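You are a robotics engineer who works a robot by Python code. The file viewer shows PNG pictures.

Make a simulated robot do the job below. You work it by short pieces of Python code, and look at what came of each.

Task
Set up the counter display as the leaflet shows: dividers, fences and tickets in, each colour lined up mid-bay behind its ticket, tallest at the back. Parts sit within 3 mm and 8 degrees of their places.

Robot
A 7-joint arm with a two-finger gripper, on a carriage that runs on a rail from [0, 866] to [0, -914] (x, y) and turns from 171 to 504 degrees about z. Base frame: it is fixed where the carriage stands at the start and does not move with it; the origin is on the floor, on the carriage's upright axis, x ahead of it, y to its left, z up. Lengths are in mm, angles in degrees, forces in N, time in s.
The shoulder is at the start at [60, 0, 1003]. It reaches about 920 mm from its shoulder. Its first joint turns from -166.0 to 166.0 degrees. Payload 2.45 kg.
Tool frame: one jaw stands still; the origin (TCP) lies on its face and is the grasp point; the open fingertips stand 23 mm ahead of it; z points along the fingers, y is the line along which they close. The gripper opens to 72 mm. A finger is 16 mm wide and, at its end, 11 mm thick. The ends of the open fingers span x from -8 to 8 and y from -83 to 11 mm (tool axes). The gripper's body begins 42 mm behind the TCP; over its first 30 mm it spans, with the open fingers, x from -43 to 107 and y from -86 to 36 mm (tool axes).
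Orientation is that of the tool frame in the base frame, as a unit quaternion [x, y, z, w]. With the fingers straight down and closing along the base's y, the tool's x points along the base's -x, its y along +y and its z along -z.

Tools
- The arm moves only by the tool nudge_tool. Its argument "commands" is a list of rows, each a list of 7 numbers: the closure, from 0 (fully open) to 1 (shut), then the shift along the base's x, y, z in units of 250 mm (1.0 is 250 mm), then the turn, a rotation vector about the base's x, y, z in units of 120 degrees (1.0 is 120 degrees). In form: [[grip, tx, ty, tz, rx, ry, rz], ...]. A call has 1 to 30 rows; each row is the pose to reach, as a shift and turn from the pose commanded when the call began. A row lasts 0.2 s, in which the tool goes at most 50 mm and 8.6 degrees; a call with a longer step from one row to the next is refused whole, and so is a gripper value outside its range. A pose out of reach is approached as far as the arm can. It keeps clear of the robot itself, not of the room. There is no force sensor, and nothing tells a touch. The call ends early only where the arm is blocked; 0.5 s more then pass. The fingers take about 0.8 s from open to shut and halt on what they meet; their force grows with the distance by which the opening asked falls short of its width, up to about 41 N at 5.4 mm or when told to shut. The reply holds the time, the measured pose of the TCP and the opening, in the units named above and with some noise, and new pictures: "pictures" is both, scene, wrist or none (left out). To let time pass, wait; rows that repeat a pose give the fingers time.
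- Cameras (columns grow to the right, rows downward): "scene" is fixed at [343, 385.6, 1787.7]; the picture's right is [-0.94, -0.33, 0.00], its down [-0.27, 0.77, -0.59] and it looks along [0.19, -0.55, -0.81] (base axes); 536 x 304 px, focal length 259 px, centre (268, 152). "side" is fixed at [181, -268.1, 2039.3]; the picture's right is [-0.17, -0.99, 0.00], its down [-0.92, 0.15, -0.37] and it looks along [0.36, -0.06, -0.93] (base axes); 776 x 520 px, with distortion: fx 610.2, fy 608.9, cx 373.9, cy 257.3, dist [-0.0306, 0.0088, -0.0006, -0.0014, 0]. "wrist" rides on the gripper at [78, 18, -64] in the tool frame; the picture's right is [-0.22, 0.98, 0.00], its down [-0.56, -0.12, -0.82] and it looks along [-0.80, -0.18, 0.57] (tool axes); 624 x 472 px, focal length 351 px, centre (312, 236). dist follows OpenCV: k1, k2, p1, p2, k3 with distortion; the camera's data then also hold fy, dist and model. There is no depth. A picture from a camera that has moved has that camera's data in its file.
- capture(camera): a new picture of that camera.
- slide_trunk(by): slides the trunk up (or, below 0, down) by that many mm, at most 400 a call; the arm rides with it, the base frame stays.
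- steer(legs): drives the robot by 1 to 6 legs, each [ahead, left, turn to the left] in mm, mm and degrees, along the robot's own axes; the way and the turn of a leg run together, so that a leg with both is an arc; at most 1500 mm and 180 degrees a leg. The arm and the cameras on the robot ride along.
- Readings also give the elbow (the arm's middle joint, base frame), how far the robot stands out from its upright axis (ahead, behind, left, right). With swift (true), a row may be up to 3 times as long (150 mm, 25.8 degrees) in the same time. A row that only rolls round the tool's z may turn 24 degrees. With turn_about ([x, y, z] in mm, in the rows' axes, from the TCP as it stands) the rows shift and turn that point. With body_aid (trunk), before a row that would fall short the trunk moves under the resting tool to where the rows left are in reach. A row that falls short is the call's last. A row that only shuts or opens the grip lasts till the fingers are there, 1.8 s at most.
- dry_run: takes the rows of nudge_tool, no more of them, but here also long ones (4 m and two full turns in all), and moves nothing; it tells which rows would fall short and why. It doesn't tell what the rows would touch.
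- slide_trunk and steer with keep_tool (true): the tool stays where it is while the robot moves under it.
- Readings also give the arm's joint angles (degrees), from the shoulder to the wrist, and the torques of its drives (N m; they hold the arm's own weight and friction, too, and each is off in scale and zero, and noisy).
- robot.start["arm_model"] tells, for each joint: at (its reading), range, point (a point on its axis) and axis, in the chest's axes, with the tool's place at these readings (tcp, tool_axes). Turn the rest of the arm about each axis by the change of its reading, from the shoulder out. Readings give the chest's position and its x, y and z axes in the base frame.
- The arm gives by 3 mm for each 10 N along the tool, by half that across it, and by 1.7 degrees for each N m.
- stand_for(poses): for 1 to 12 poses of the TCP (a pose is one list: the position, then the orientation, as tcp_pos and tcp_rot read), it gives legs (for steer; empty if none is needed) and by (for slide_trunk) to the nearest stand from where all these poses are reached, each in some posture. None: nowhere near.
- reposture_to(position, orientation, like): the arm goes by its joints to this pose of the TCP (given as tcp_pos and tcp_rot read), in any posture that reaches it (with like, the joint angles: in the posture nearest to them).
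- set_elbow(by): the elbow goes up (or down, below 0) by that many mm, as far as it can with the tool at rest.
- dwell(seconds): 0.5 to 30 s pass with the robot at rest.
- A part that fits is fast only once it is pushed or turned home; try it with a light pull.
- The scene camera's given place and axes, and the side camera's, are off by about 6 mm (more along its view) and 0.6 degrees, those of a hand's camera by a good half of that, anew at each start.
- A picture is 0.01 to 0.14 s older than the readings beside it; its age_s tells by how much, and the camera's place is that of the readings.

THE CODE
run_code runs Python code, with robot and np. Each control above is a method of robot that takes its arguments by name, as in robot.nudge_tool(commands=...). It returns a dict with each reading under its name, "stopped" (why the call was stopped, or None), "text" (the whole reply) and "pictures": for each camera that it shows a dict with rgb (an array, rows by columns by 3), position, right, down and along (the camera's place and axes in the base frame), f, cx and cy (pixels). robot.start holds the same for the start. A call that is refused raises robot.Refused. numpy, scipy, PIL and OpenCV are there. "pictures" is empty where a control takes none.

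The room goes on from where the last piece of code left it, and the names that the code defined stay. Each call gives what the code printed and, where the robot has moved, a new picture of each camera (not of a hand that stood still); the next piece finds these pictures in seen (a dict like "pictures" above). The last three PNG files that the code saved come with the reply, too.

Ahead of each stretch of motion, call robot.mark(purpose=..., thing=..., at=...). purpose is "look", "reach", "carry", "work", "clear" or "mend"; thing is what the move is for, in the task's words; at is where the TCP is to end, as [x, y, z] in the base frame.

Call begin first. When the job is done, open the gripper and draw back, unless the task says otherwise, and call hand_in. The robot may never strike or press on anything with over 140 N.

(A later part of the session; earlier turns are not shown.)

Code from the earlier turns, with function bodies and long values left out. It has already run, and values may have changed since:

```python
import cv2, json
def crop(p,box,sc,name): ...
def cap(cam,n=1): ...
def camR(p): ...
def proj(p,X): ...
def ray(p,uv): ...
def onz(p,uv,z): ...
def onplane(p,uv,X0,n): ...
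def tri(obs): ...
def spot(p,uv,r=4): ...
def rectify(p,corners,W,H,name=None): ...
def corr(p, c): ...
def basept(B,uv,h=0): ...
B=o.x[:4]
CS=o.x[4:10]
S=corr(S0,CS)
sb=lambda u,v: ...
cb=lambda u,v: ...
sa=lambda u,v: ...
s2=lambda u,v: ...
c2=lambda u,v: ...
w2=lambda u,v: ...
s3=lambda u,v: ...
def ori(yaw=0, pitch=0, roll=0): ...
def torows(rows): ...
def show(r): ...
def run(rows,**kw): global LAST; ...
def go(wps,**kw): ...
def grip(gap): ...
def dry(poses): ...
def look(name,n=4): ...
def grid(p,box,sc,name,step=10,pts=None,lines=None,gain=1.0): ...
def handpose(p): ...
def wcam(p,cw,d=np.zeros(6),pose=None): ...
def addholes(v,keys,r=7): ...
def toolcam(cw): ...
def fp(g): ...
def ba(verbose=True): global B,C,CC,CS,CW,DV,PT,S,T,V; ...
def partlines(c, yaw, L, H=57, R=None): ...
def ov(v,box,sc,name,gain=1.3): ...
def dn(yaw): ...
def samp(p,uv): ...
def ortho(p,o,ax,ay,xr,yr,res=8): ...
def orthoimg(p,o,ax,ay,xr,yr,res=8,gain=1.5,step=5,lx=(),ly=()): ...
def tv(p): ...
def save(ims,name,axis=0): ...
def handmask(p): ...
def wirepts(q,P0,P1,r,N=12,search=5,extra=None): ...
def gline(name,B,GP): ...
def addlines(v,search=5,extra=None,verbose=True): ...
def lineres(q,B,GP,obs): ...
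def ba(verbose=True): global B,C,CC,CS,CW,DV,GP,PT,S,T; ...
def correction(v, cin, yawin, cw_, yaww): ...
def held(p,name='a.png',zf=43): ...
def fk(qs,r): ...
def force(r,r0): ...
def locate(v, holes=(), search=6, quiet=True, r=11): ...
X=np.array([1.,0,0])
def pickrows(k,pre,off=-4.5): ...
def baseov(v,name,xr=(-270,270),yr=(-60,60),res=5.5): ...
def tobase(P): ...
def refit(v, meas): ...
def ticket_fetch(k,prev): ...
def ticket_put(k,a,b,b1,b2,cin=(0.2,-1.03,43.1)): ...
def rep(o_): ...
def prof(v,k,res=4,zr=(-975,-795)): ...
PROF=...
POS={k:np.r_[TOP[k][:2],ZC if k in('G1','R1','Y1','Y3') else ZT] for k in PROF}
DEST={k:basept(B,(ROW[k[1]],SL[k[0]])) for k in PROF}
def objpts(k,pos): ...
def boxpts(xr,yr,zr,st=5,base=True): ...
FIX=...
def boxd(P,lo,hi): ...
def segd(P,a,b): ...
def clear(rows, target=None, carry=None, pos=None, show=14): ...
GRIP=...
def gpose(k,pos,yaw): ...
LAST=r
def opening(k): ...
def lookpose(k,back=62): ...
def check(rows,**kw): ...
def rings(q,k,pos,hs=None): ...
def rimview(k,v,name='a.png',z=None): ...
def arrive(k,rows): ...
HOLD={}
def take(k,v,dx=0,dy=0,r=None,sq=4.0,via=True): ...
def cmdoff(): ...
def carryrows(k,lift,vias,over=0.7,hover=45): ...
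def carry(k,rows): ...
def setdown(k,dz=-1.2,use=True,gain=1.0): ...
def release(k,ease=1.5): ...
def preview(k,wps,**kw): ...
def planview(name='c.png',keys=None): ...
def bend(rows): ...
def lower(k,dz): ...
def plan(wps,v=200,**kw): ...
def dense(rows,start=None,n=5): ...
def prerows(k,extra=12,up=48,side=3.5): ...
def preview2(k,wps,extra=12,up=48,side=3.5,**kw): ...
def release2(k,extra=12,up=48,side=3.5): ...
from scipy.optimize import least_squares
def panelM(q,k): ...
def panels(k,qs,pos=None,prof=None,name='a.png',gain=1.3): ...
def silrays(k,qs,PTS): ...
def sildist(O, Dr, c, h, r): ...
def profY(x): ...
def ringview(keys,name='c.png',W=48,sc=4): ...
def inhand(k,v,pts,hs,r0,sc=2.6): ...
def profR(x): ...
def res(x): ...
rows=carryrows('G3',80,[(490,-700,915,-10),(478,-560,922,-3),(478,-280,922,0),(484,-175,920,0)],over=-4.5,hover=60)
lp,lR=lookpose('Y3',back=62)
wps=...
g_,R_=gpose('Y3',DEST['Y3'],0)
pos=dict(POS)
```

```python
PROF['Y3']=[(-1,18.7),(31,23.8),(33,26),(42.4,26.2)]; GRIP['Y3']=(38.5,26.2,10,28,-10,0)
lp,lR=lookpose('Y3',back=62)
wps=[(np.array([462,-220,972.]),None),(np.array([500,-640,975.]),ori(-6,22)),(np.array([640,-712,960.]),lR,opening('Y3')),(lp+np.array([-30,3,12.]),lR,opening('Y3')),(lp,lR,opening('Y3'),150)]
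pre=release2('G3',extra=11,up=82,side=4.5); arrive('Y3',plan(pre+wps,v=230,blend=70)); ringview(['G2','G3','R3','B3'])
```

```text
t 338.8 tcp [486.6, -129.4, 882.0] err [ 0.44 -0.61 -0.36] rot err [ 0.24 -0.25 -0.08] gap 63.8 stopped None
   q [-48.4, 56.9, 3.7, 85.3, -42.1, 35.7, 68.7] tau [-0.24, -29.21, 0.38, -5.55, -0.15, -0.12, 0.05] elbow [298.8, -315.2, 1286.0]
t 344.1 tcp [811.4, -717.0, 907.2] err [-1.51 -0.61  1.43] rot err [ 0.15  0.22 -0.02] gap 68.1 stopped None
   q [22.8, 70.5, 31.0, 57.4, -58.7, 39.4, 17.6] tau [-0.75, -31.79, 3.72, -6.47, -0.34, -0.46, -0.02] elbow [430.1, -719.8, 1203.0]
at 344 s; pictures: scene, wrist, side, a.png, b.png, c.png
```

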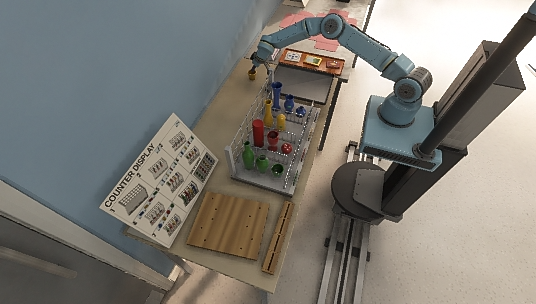

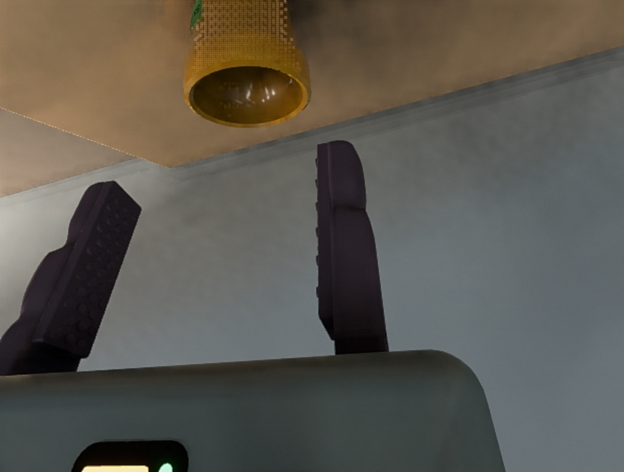

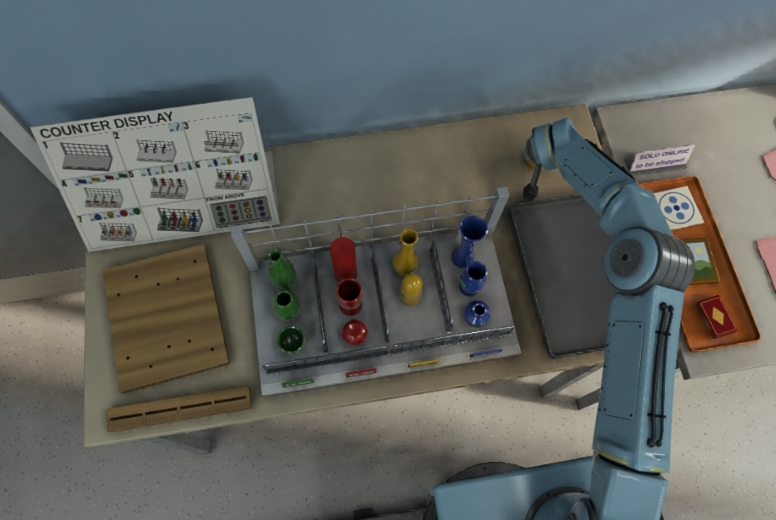

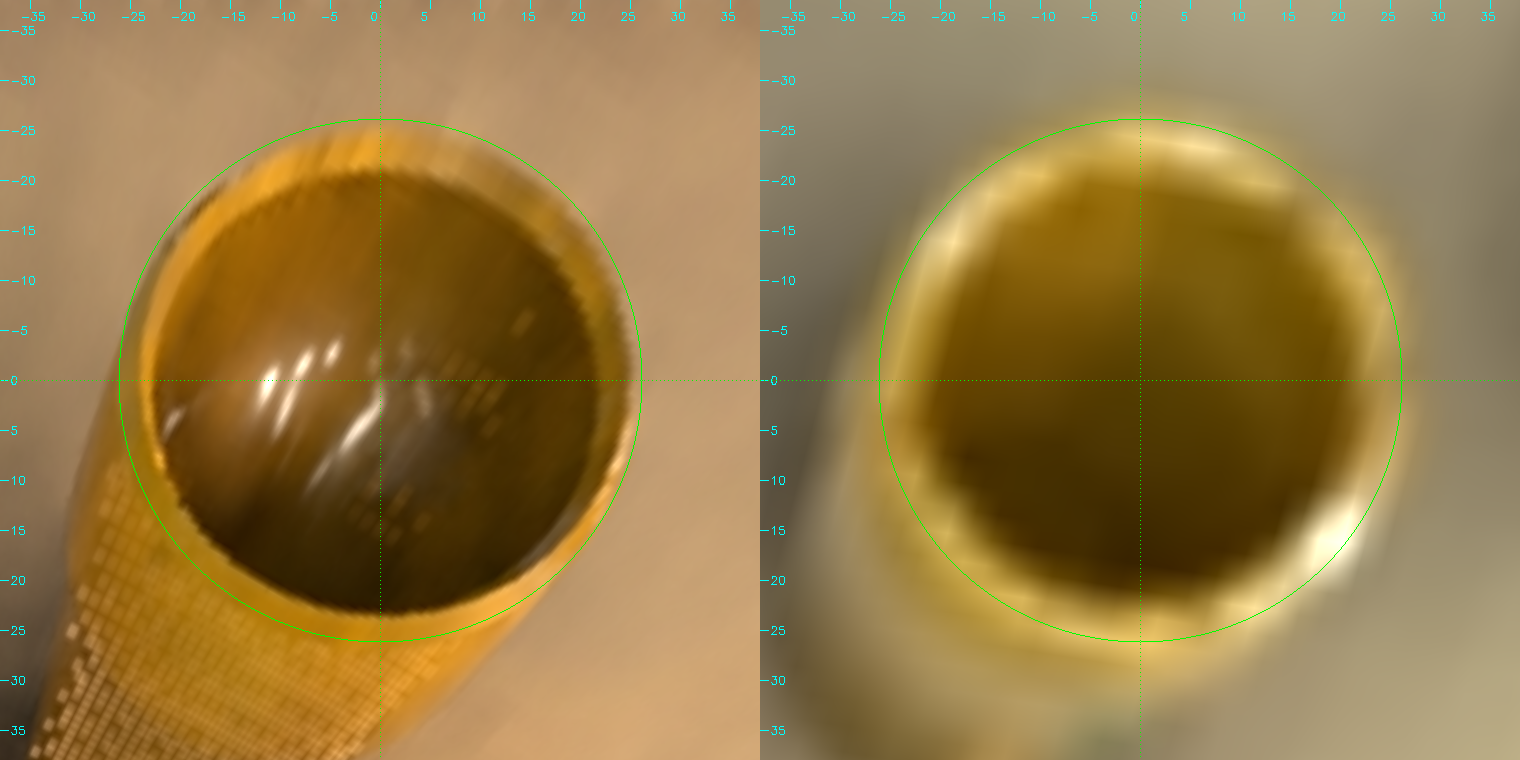

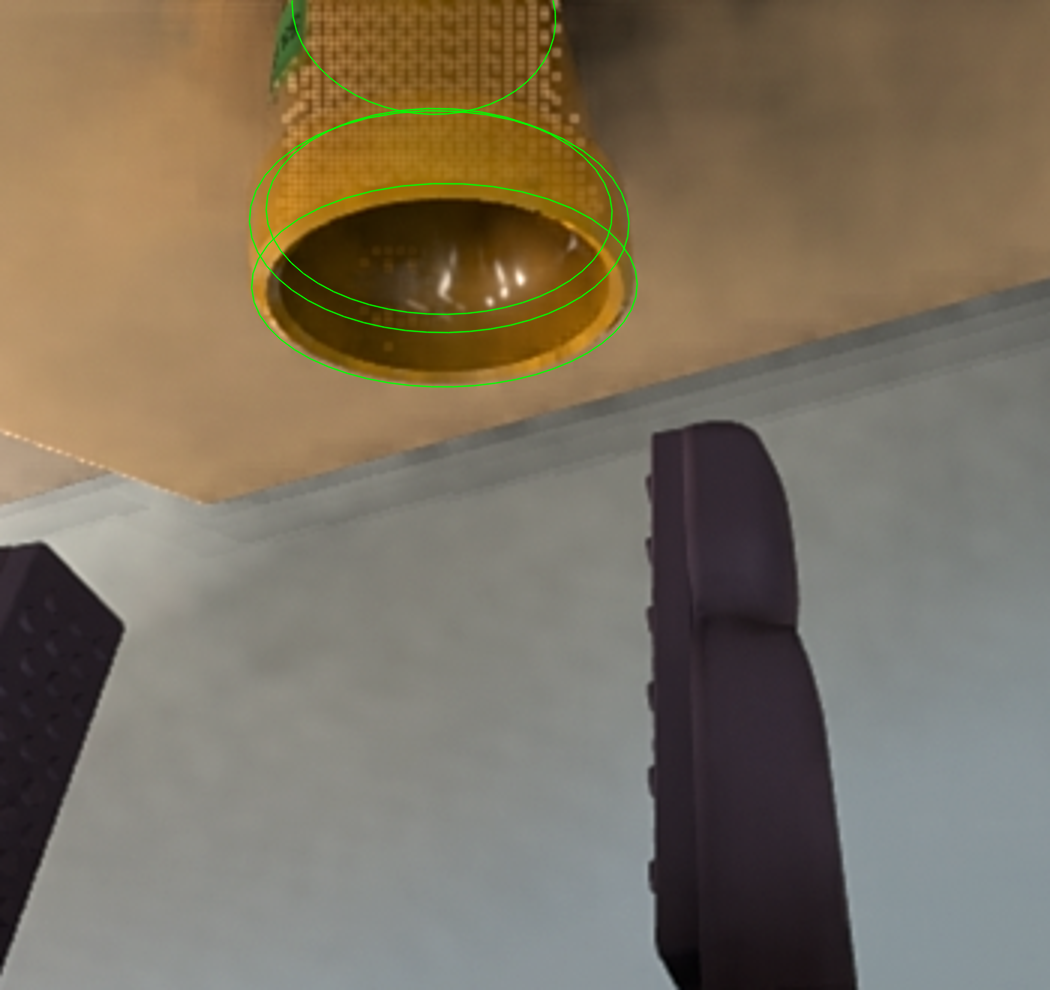

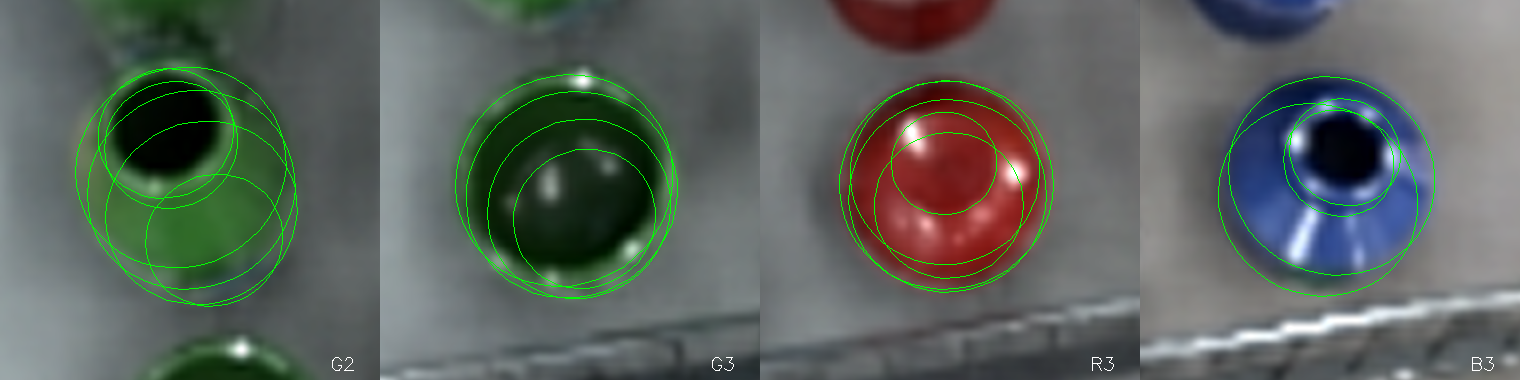

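```python
take('Y3','Y3_1',-0.7,0.3,26.0,sq=5.0)
rows=carryrows('Y3',55,[(680,-745,890,-10),(500,-690,920,-5),(480,-560,922,0),(484,-425,920,0)],over=-4.5,hover=60)
sub=rows[::max(1,-(-len(rows)//29))]+[rows[-1]]; t_=robot.dry_run(commands=torows(sub))['text']; print(t_)
clear(dense(rows[:-2],n=3),carry=('Y3',HOLD['Y3']['cin'],HOLD['Y3']['ax']),show=30)
```

```text
reach 713 
t 346.8 tcp [842.1, -725.7, 852.1] err [ 0.39 -0.65  1.77] rot err [0.26 0.21 0.01] gap 50.9 stopped None
   q [19.6, 82.3, 32.6, 39.1, -56.9, 44.3, 7.1] tau [-0.4, -33.27, 3.23, -7.03, -0.23, -0.35, -0.11] elbow [451.6, -702.3, 1121.5]
off [ 0.48  0.46 -0.69] tgt [ 484.24 -379.83  884.2 ]
  reach 712 
every row is in reach
  reach 713 Y2-held 19; fence-held 20; div-fing 20; div-held 24; fence-body 30
at 347 s; pictures: scene, wrist, side, b.png
```

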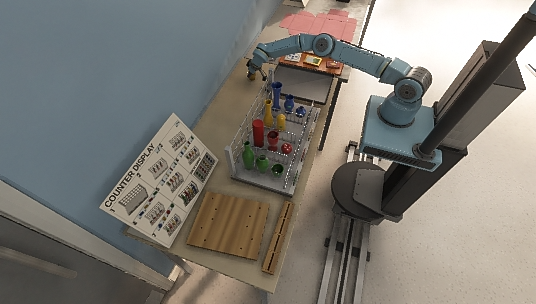

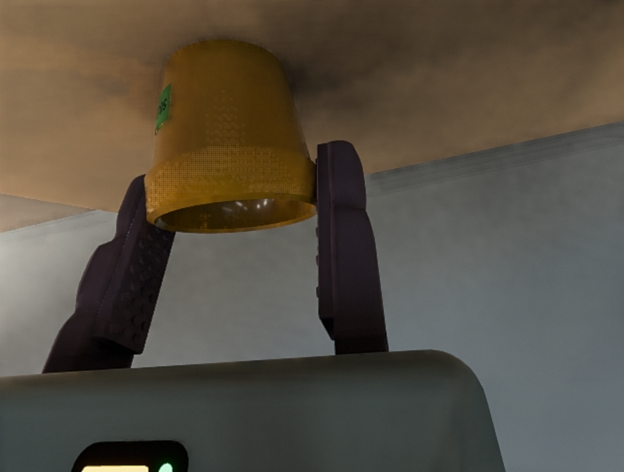

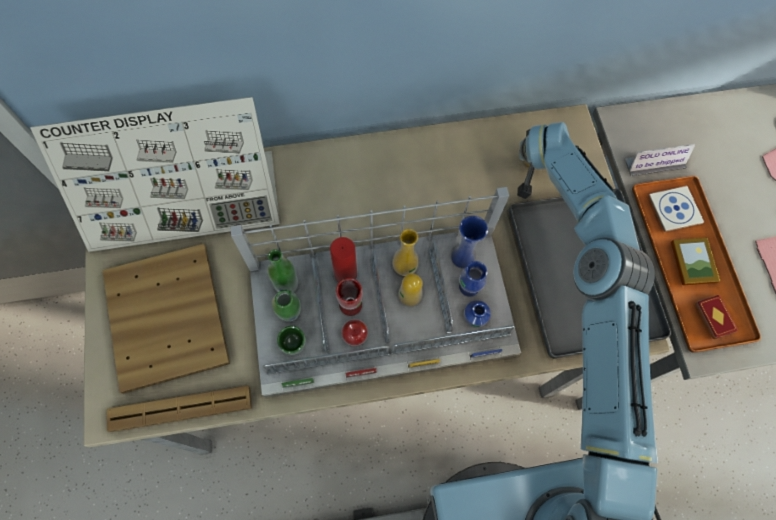

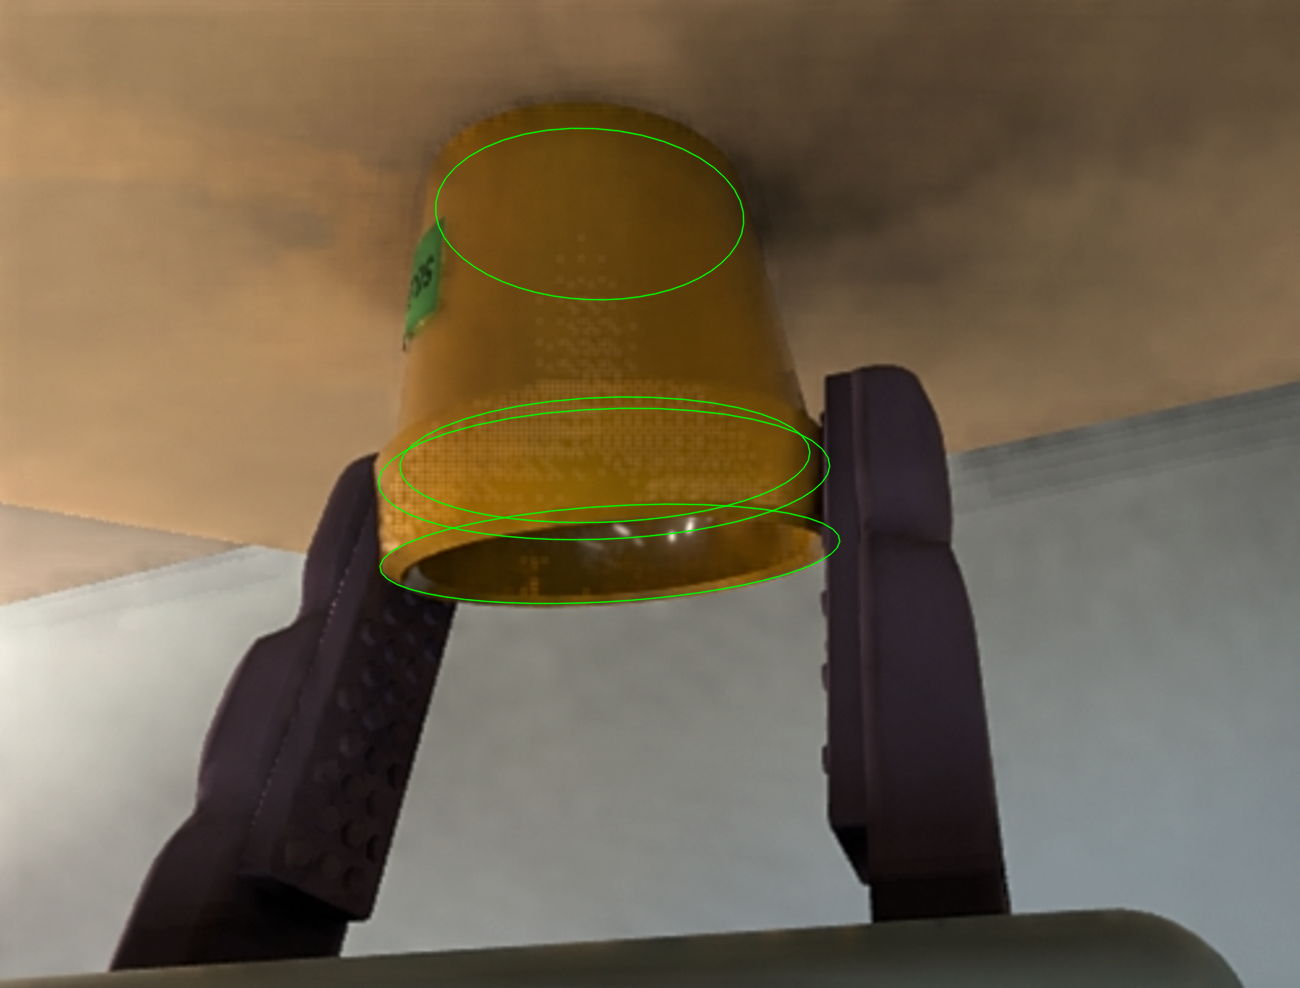

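```python
q=V['Y3_2']; t,Rh=q['hand']; pts=[(430,180),(460,135),(520,108),(580,102),(640,108),(700,135),(738,175),(418,270),(404,370),(763,270),(791,370),(377,465),(379,520),(384,565),(450,600),(550,606),(700,595),(800,570)]
Dr=np.array([ray(q,np.array(u)/2.6) for u in pts]); O=np.tile(q['position'],(len(pts),1)); c0=t+Rh.apply(HOLD['Y3']['cin']); ex=-Rh.apply(X); ex[2]=0; ex/=np.linalg.norm(ex); print(c0,POS['Y3'])
pf=lambda x:(np.array([x[1],30,32,x[2]]),np.array([x[3],x[4],x[5],x[5]]))
f=lambda x: sildist(O,Dr,c0+x[0]*ex,*pf(x))
s=least_squares(f,[.5,-3,42.4,19,23.8,26],diff_step=1e-2); print(s.x.round(2),s.fun.round(1))
panels('Y3',[q,V['Y3_1']],c0+s.x[0]*ex,list(zip(*pf(s.x))),gain=1.5)
print('foot above base at hover', HOLD['Y3']['tgt'][2]+4.5+HOLD['Y3']['R'].apply(HOLD['Y3']['cin'])[2]+s.x[1]-B[2])
```

```text
[ 841.56 -750.88  803.83] [ 840.08 -752.69  803.7 ]
[-2.61 -2.   43.56 18.52 23.37 25.07] [-0.1 -0.1 -0.   0.   0.1 -0.   0.1 -0.   0.1 -0.1  0.   0.1  0.1 -0.2  0.   0.   0.  -0.1]
foot above base at hover 4.405615176463016
at 347 s; pictures: a.png
```

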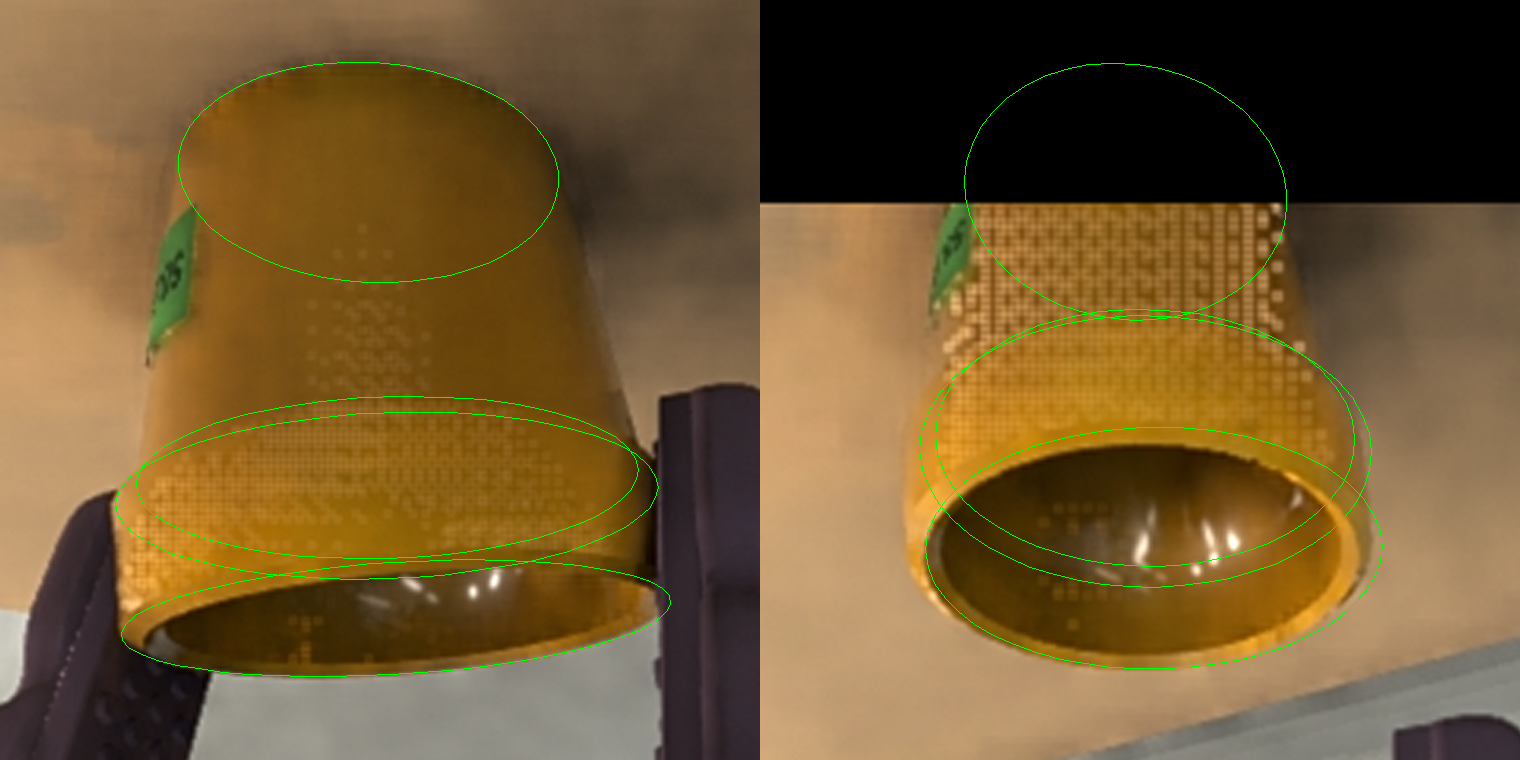

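```python
HOLD['Y3']['cin']=HOLD['Y3']['cin']+Rh.inv().apply(-1.7*ex)
rows=carryrows('Y3',55,[(680,-745,890,-10),(500,-690,920,-5),(480,-560,922,0),(484,-425,920,0)],over=-5.0,hover=60)
sub=rows[::max(1,-(-len(rows)//29))]+[rows[-1]]; t_=robot.dry_run(commands=torows(sub))['text']; print(t_)
if 'every row is in reach' in t_: carry('Y3',rows)
```

```text
off [ 0.48  0.46 -0.69] tgt [ 485.94 -379.83  884.2 ]
  reach 712 
every row is in reach
t 352.1 tcp [485.2, -380.9, 888.5] err [-0.74 -1.07 -0.7 ] rot err [ 0.14 -0.13 -0.08] gap 50.9 stopped None
   q [-53.0, 47.9, -27.6, 127.0, -8.8, -17.4, 55.9] tau [-0.88, -22.4, -3.33, -2.48, 0.03, -0.16, -0.14] elbow [268.5, -337.7, 1345.5]
hand-cmd+off [-0.25  0.14  0.5 ] foot [-0.15  0.27  4.26]
at 352 s; pictures: scene, wrist, side, b.png
```

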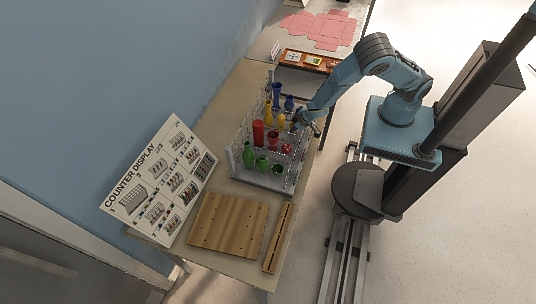

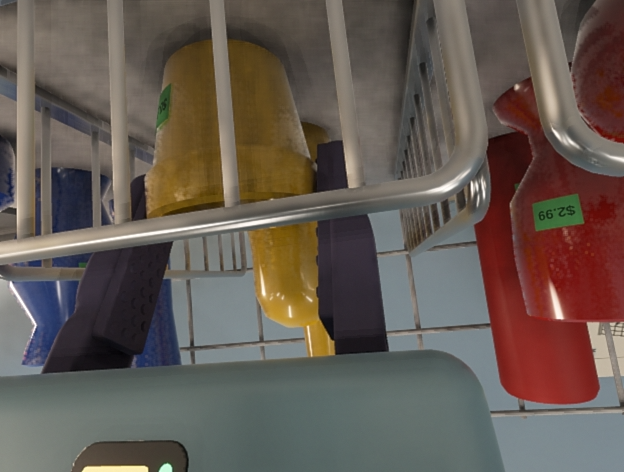

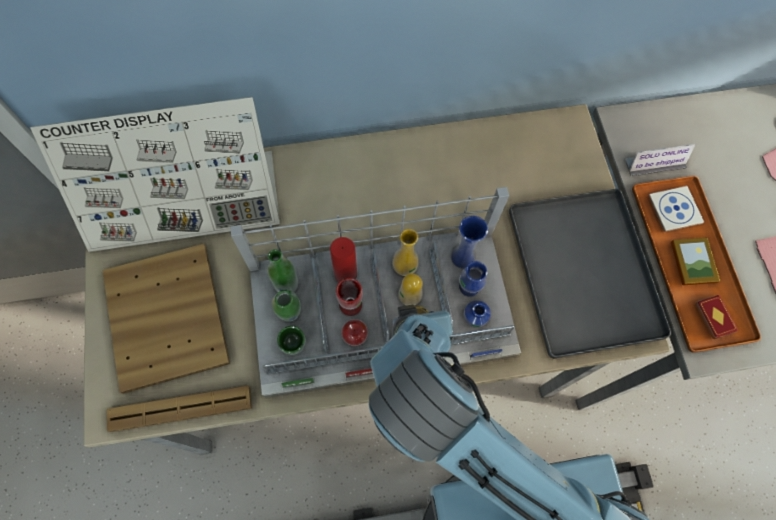

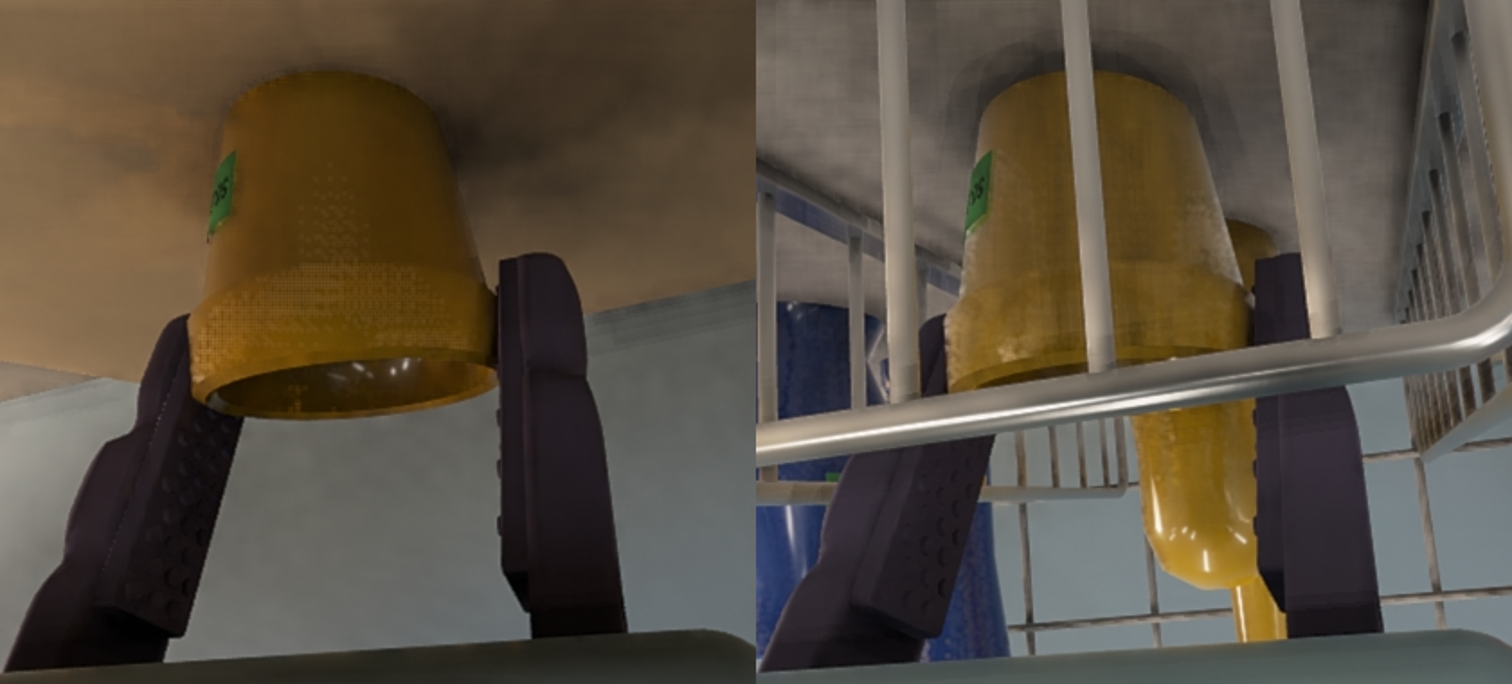

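```python
HOLD['Y3']['tgt']=HOLD['Y3']['tgt']+np.array([0.1,.2,0]); setdown('Y3',dz=-1.4,use=False)
```

```text
t 352.9 tcp [485.7, -380.6, 884.7] err [-0.34 -0.97  1.9 ] rot err [ 0.22 -0.24  0.06] gap 50.9 stopped None
   q [-53.1, 48.6, -27.7, 127.0, -8.2, -18.1, 56.0] tau [-0.43, -18.65, -2.54, -1.53, 0.13, -0.12, -0.01] elbow [271.4, -335.6, 1342.0]
force [-0.37  1.03 10.02]
hand-cmd+off [-0.23 -0.18  2.49] foot [ 0.08  0.24 -0.19]
at 353 s; pictures: scene, wrist, side, b.png
```

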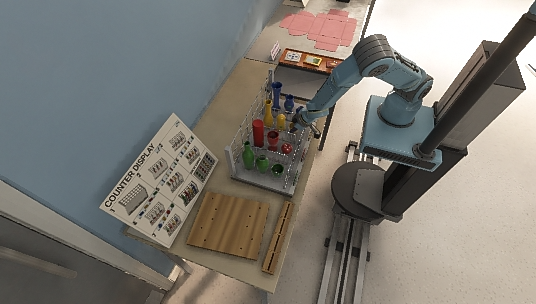

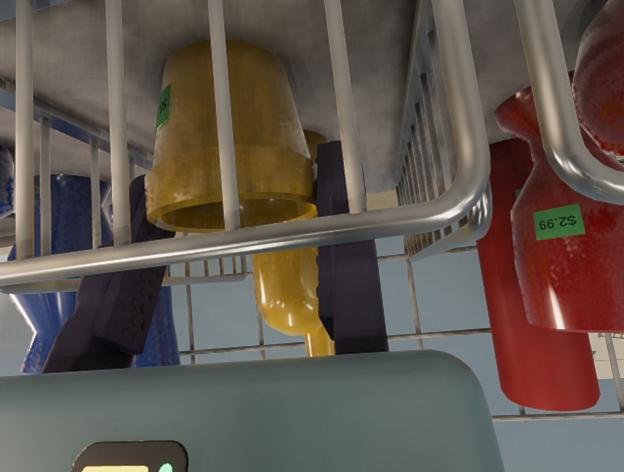

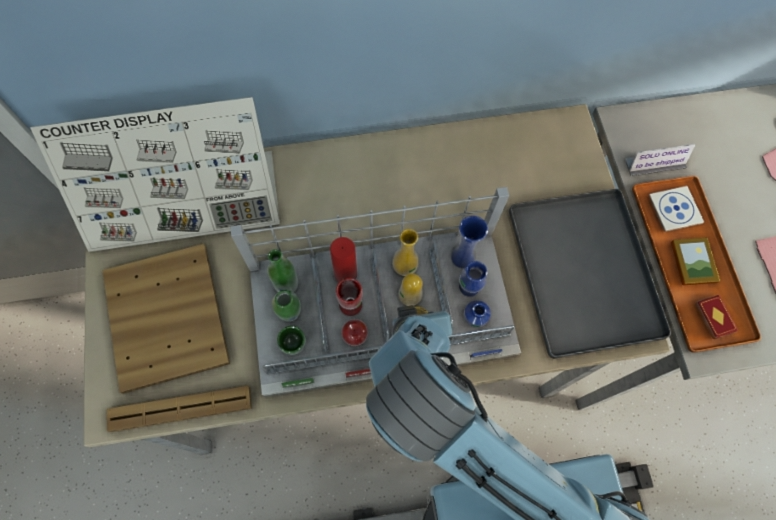

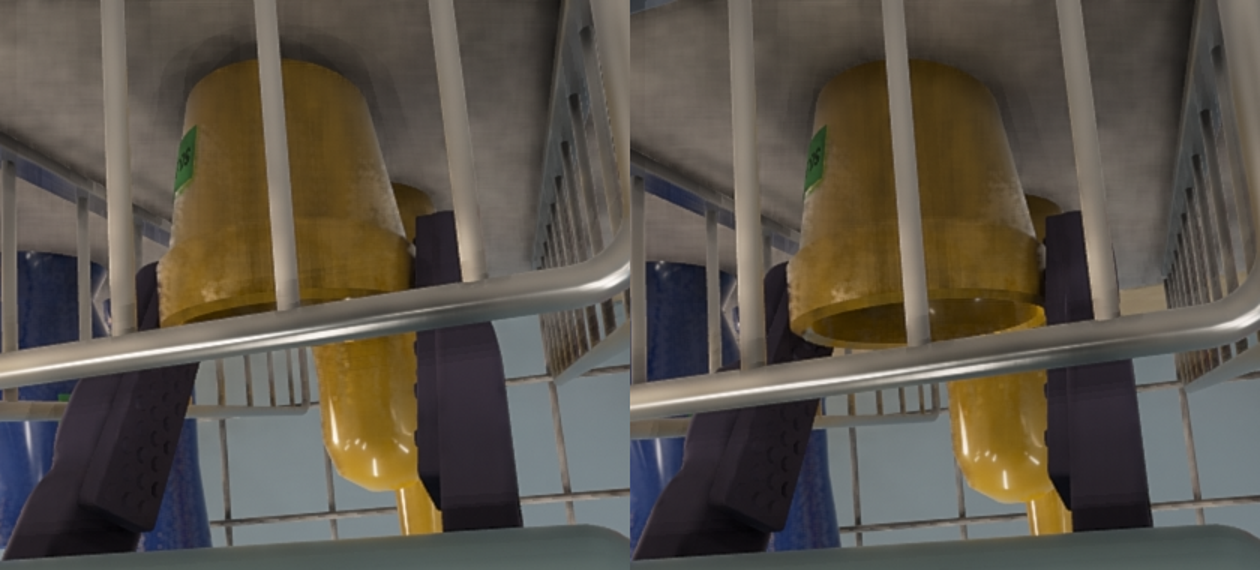

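```python
wps=[(np.array([452,-430,1005.]),ori(0,24)),(np.array([490,-690,1040.]),ori(0,15),72,200)]
preview2('Y3',wps,extra=12,up=80,side=4.5,v=220,blend=55)
```

```text
0 [ 484.2 -376.4  887.7]   reach 402 Y3-fing 1; fence-body 9; div-fing 10
1 [ 478.6 -375.1  898.8]   reach 401 Y3-fing 3
2 [ 465.7 -374.9  923.1]   reach 394 Y3-fing 5
3 [ 455.1 -379.1  947.5]   reach 382 
4 [ 450.1 -395.1  973.1]   reach 371 
5 [ 452.4 -427.8  997.9]   reach 364 
6 [ 456.9 -463.2 1009.4]   reach 360 
  reach 413 
rows 11
  reach 413 
every row is in reach
at 353 s; pictures: scene, wrist, side
```

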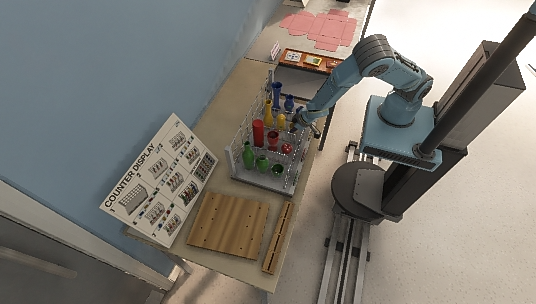

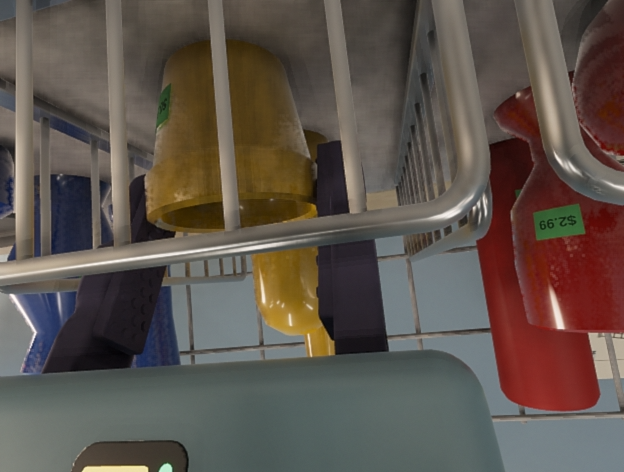

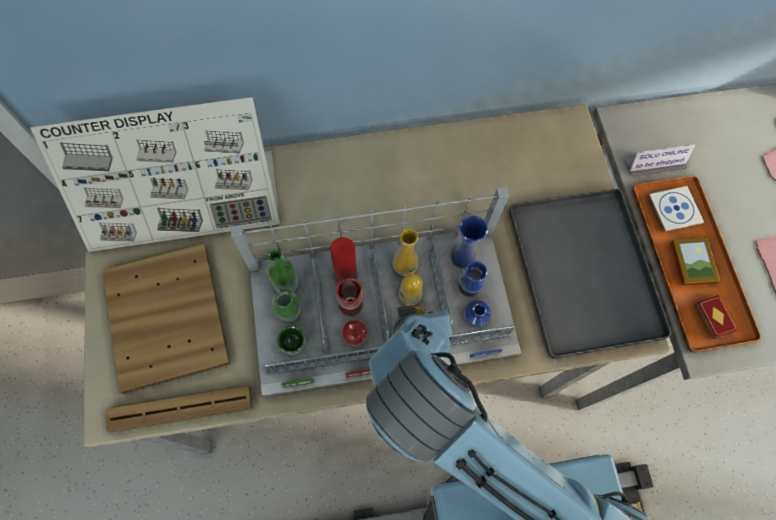

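```python
pre=release2('Y3',extra=12,up=80,side=4.5)
robot.mark(purpose='clear',thing='counter display',at=[490,-690,1040])
run(plan(pre+wps,v=220,blend=55))
PROF['Y3']=[(-2,18.8),(30,23.6),(32,25.6),(42.8,25.6)]; DEST['Y3'][2]=836.16+0.7
ringview([c+r for r in '123' for c in 'GRYB'],name='a.png')
Sn=cap('side',6); grid(Sn,(215,170,545,410),4.6,'b.png',step=0,gain=1.35)
Sc=cap('scene',6); grid(Sc,(205,60,335,205),8,'c.png',step=0,gain=1.25)
```

```text
t 353.7 tcp [485.8, -380.6, 884.4] err [-0.24 -0.97 -0.4 ] rot err [ 0.22 -0.24  0.06] gap 62.8 stopped None
   q [-53.1, 48.6, -27.7, 127.0, -8.2, -18.2, 56.0] tau [-0.27, -22.25, -3.36, -2.08, 0.02, -0.13, -0.1] elbow [271.4, -335.6, 1342.0]
t 357.0 tcp [491.7, -690.8, 1038.7] err [ 1.7 -0.8 -1.3] rot err [-0.01 -0.17  0.11] gap 72.0 stopped None
   q [26.0, 21.9, 13.0, 124.5, -9.1, 22.7, -17.1] tau [-0.94, -17.38, 0.79, -5.35, -0.15, -0.36, -0.02] elbow [230.6, -661.8, 1462.6]
at 357 s; pictures: scene, wrist, side, a.png, b.png, c.png
```

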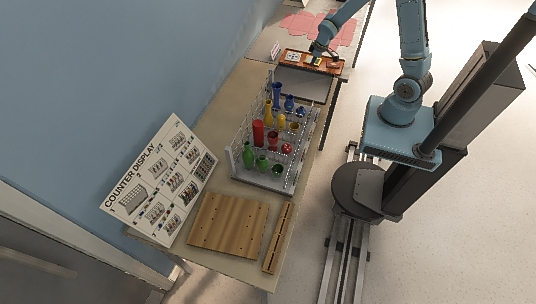

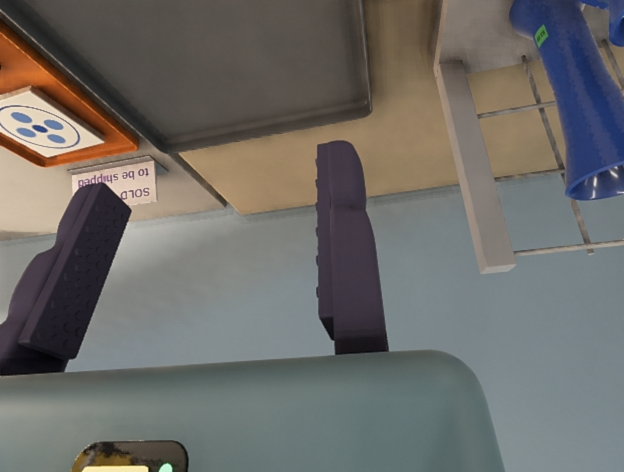

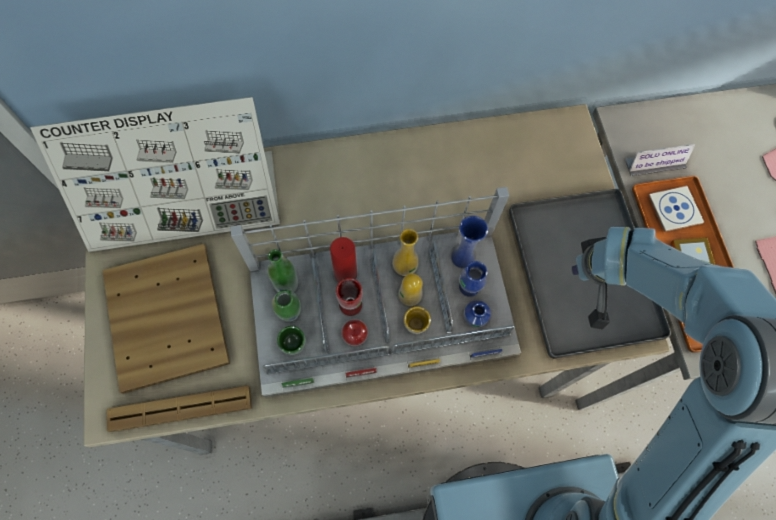

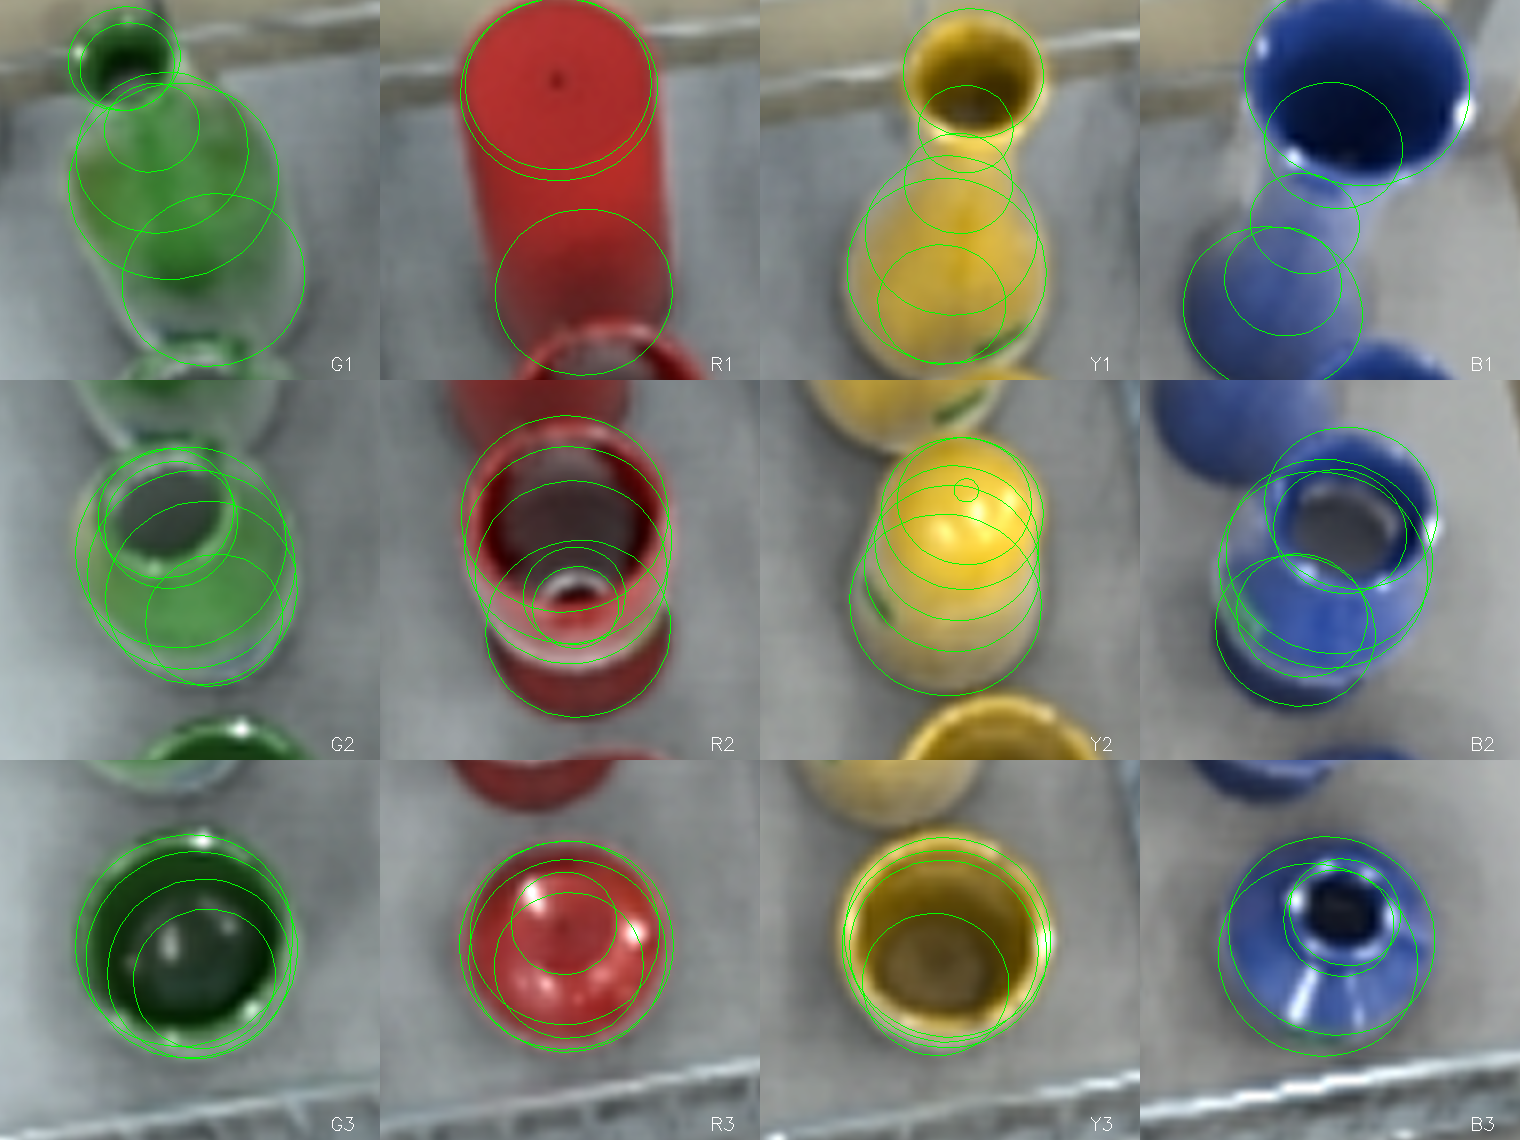

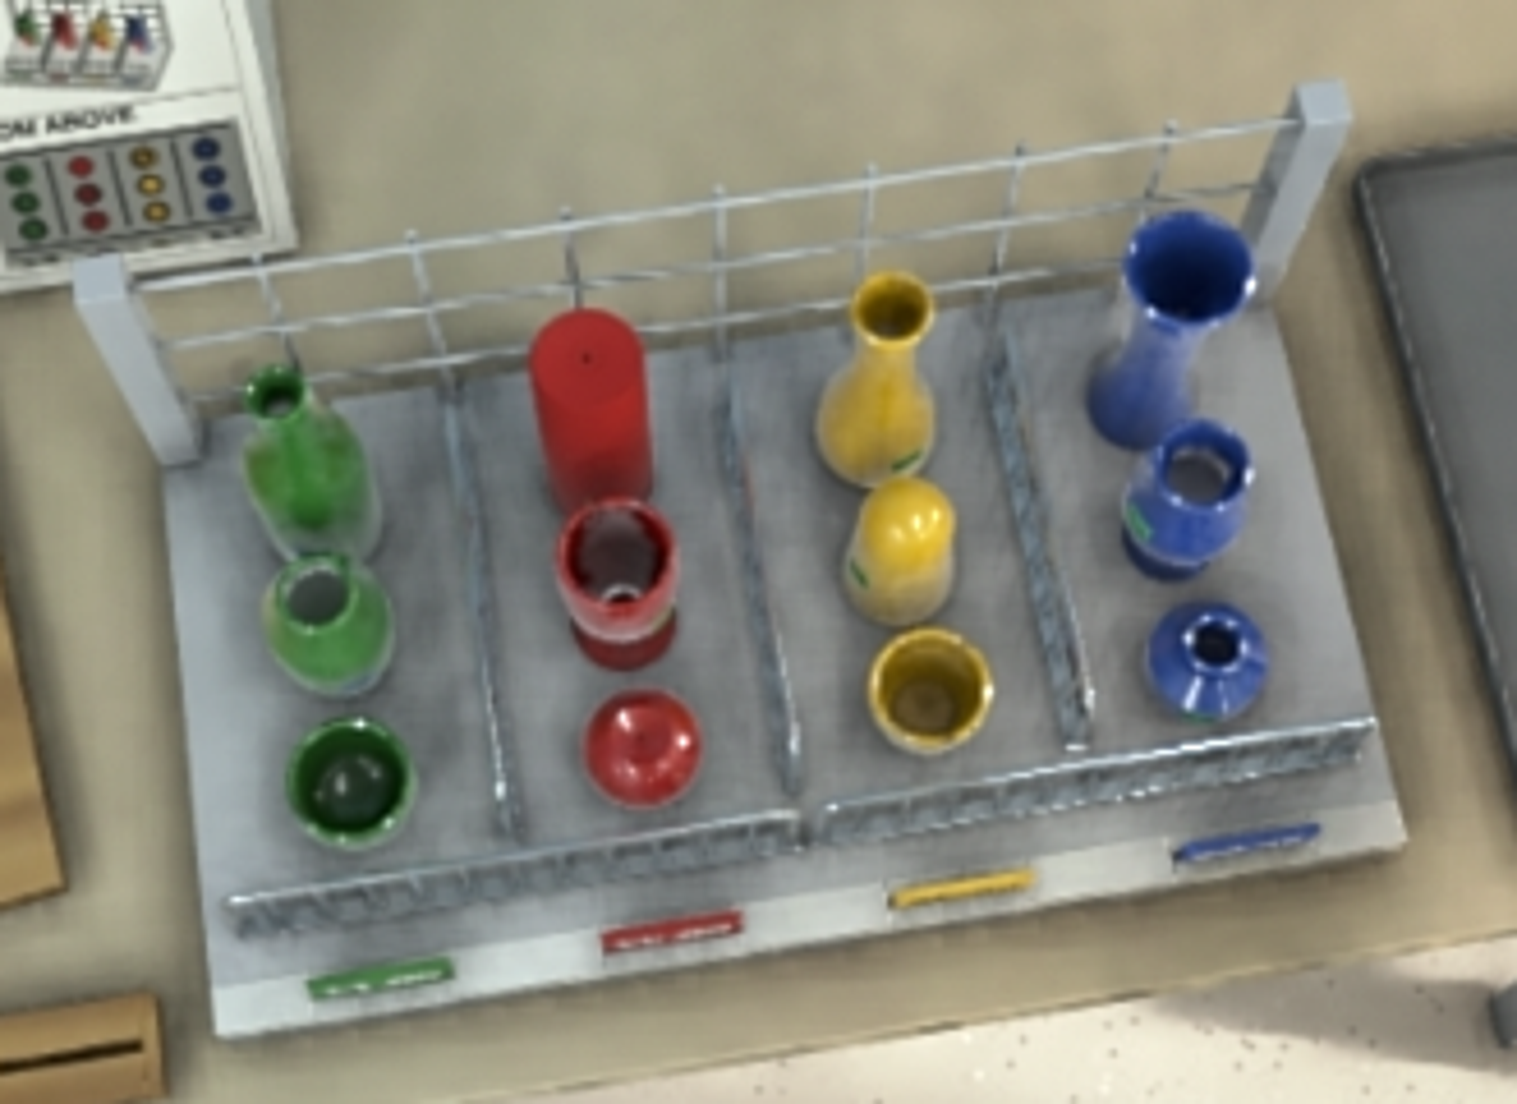

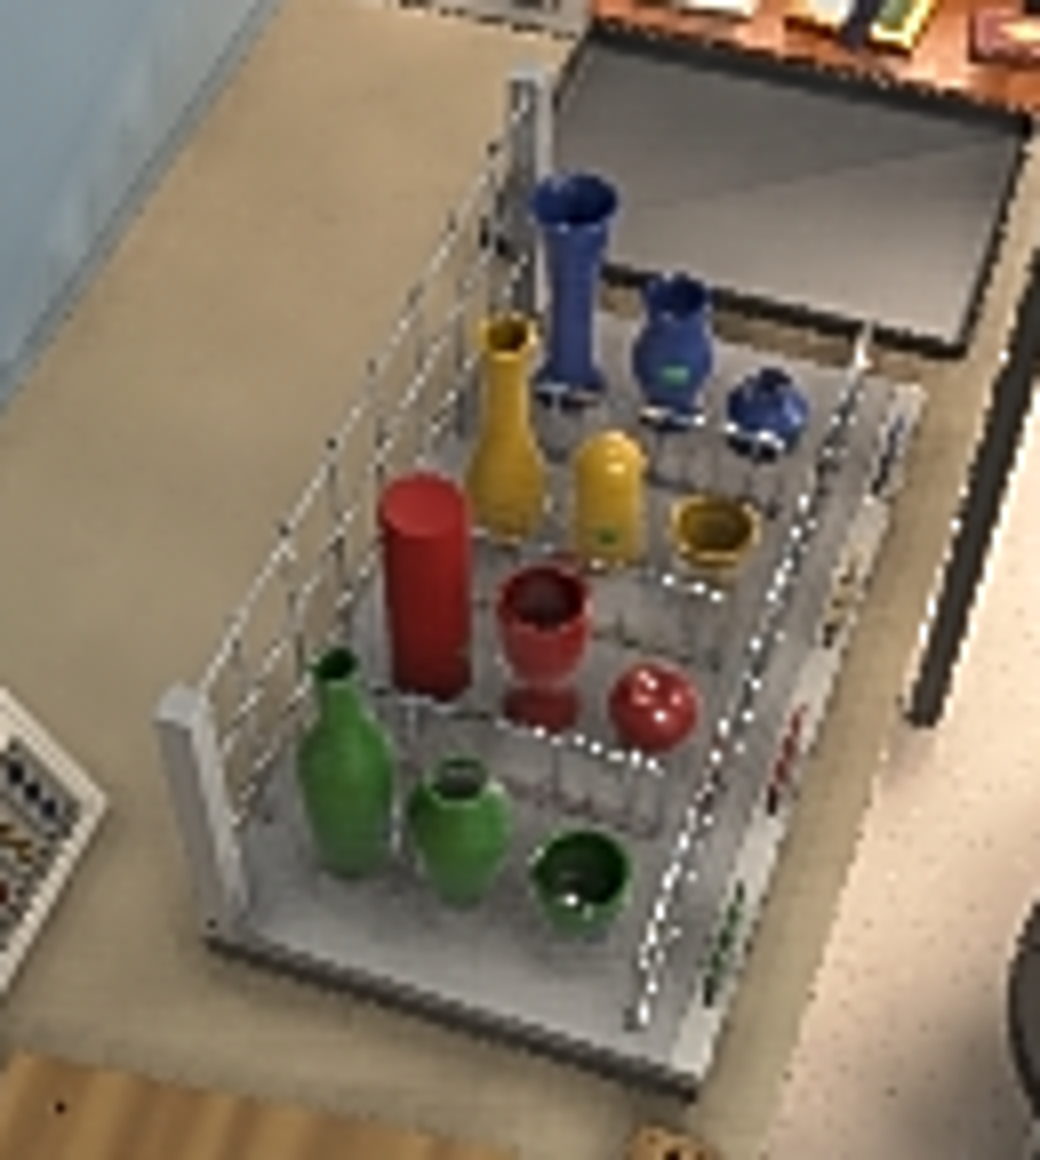

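```python
def shift(a,b,box):
    g=lambda im: cv2.GaussianBlur(cv2.cvtColor(im,cv2.COLOR_RGB2GRAY).astype(np.float32),(0,0),.8)
    A,Bm=g(a),g(b); x0,y0,x1,y1=box; m=cv2.matchTemplate(Bm[y0-4:y1+4,x0-4:x1+4],A[y0:y1,x0:x1],cv2.TM_CCOEFF_NORMED); j,i=np.unravel_index(m.argmax(),m.shape)
    if not(0<i<8 and 0<j<8): return None
    f=lambda l,c,r:(l-r)/(2*(l-2*c+r)); return np.round([(i-4+f(*m[j,i-1:i+2]))*2,(j-4+f(*m[j-1:j+2,i]))*2,m.max()],2)
print('since the fittings went in (mm, mm, match):')
for n,b in dict(div1=(312,250,332,354),div2=(370,245,392,345),div3=(429,245,455,336),fenceL=(262,356,320,376),fenceL2=(330,346,392,364),fenceR=(392,338,460,356),fenceR2=(470,327,518,344),tG=(278,376,318,391),tR=(342,366,380,381),tY=(405,356,444,370),tB=(466,347,506,361)).items(): print(' ',n,shift(S['rgb'],Sn['rgb'],b))
s0=robot.start['pictures'].get('side')
if s0 is not None:
    print('since the start:')
    for n,b in dict(leaflet=(40,100,230,240),board=(100,245,235,385),postL=(228,222,260,272),postR=(487,185,512,222),baseFR=(505,335,526,360),tray=(508,196,545,232),sign=(626,140,700,174),orange=(634,176,712,228)).items(): print(' ',n,shift(s0['rgb'],Sn['rgb'],b))
    save([s0['rgb'],Sn['rgb']],'a.png',1)
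print(LAST['finger_gap'],LAST['tcp_pos'])
```

```text
since the fittings went in (mm, mm, match):
  div1 [ 3.61 -1.4   0.34]
  div2 [-4.19 -6.38  0.4 ]
  div3 [ 3.32 -1.93  0.21]
  fenceL [-6.31 -2.74  0.48]
  fenceL2 None
  fenceR None
  fenceR2 [4.12 1.83 0.14]
  tG [-1.33  1.3   0.39]
  tR [ 0.41 -0.93  0.3 ]
  tY [0.63 2.56 0.62]
  tB [ 0.34 -0.68  0.59]
since the start:
  leaflet [0.   0.03 1.  ]
  board [ 0.13 -0.44  0.68]
  postL [-1.5   0.11  0.93]
  postR [0.25 1.37 0.92]
  baseFR [0.33 0.61 0.9 ]
  tray None
  sign [0.04 0.01 1.  ]
  orange [ 0.04 -0.08  0.99]
72.0 [491.7, -690.8, 1038.7]
at 357 s; pictures: a.png
```

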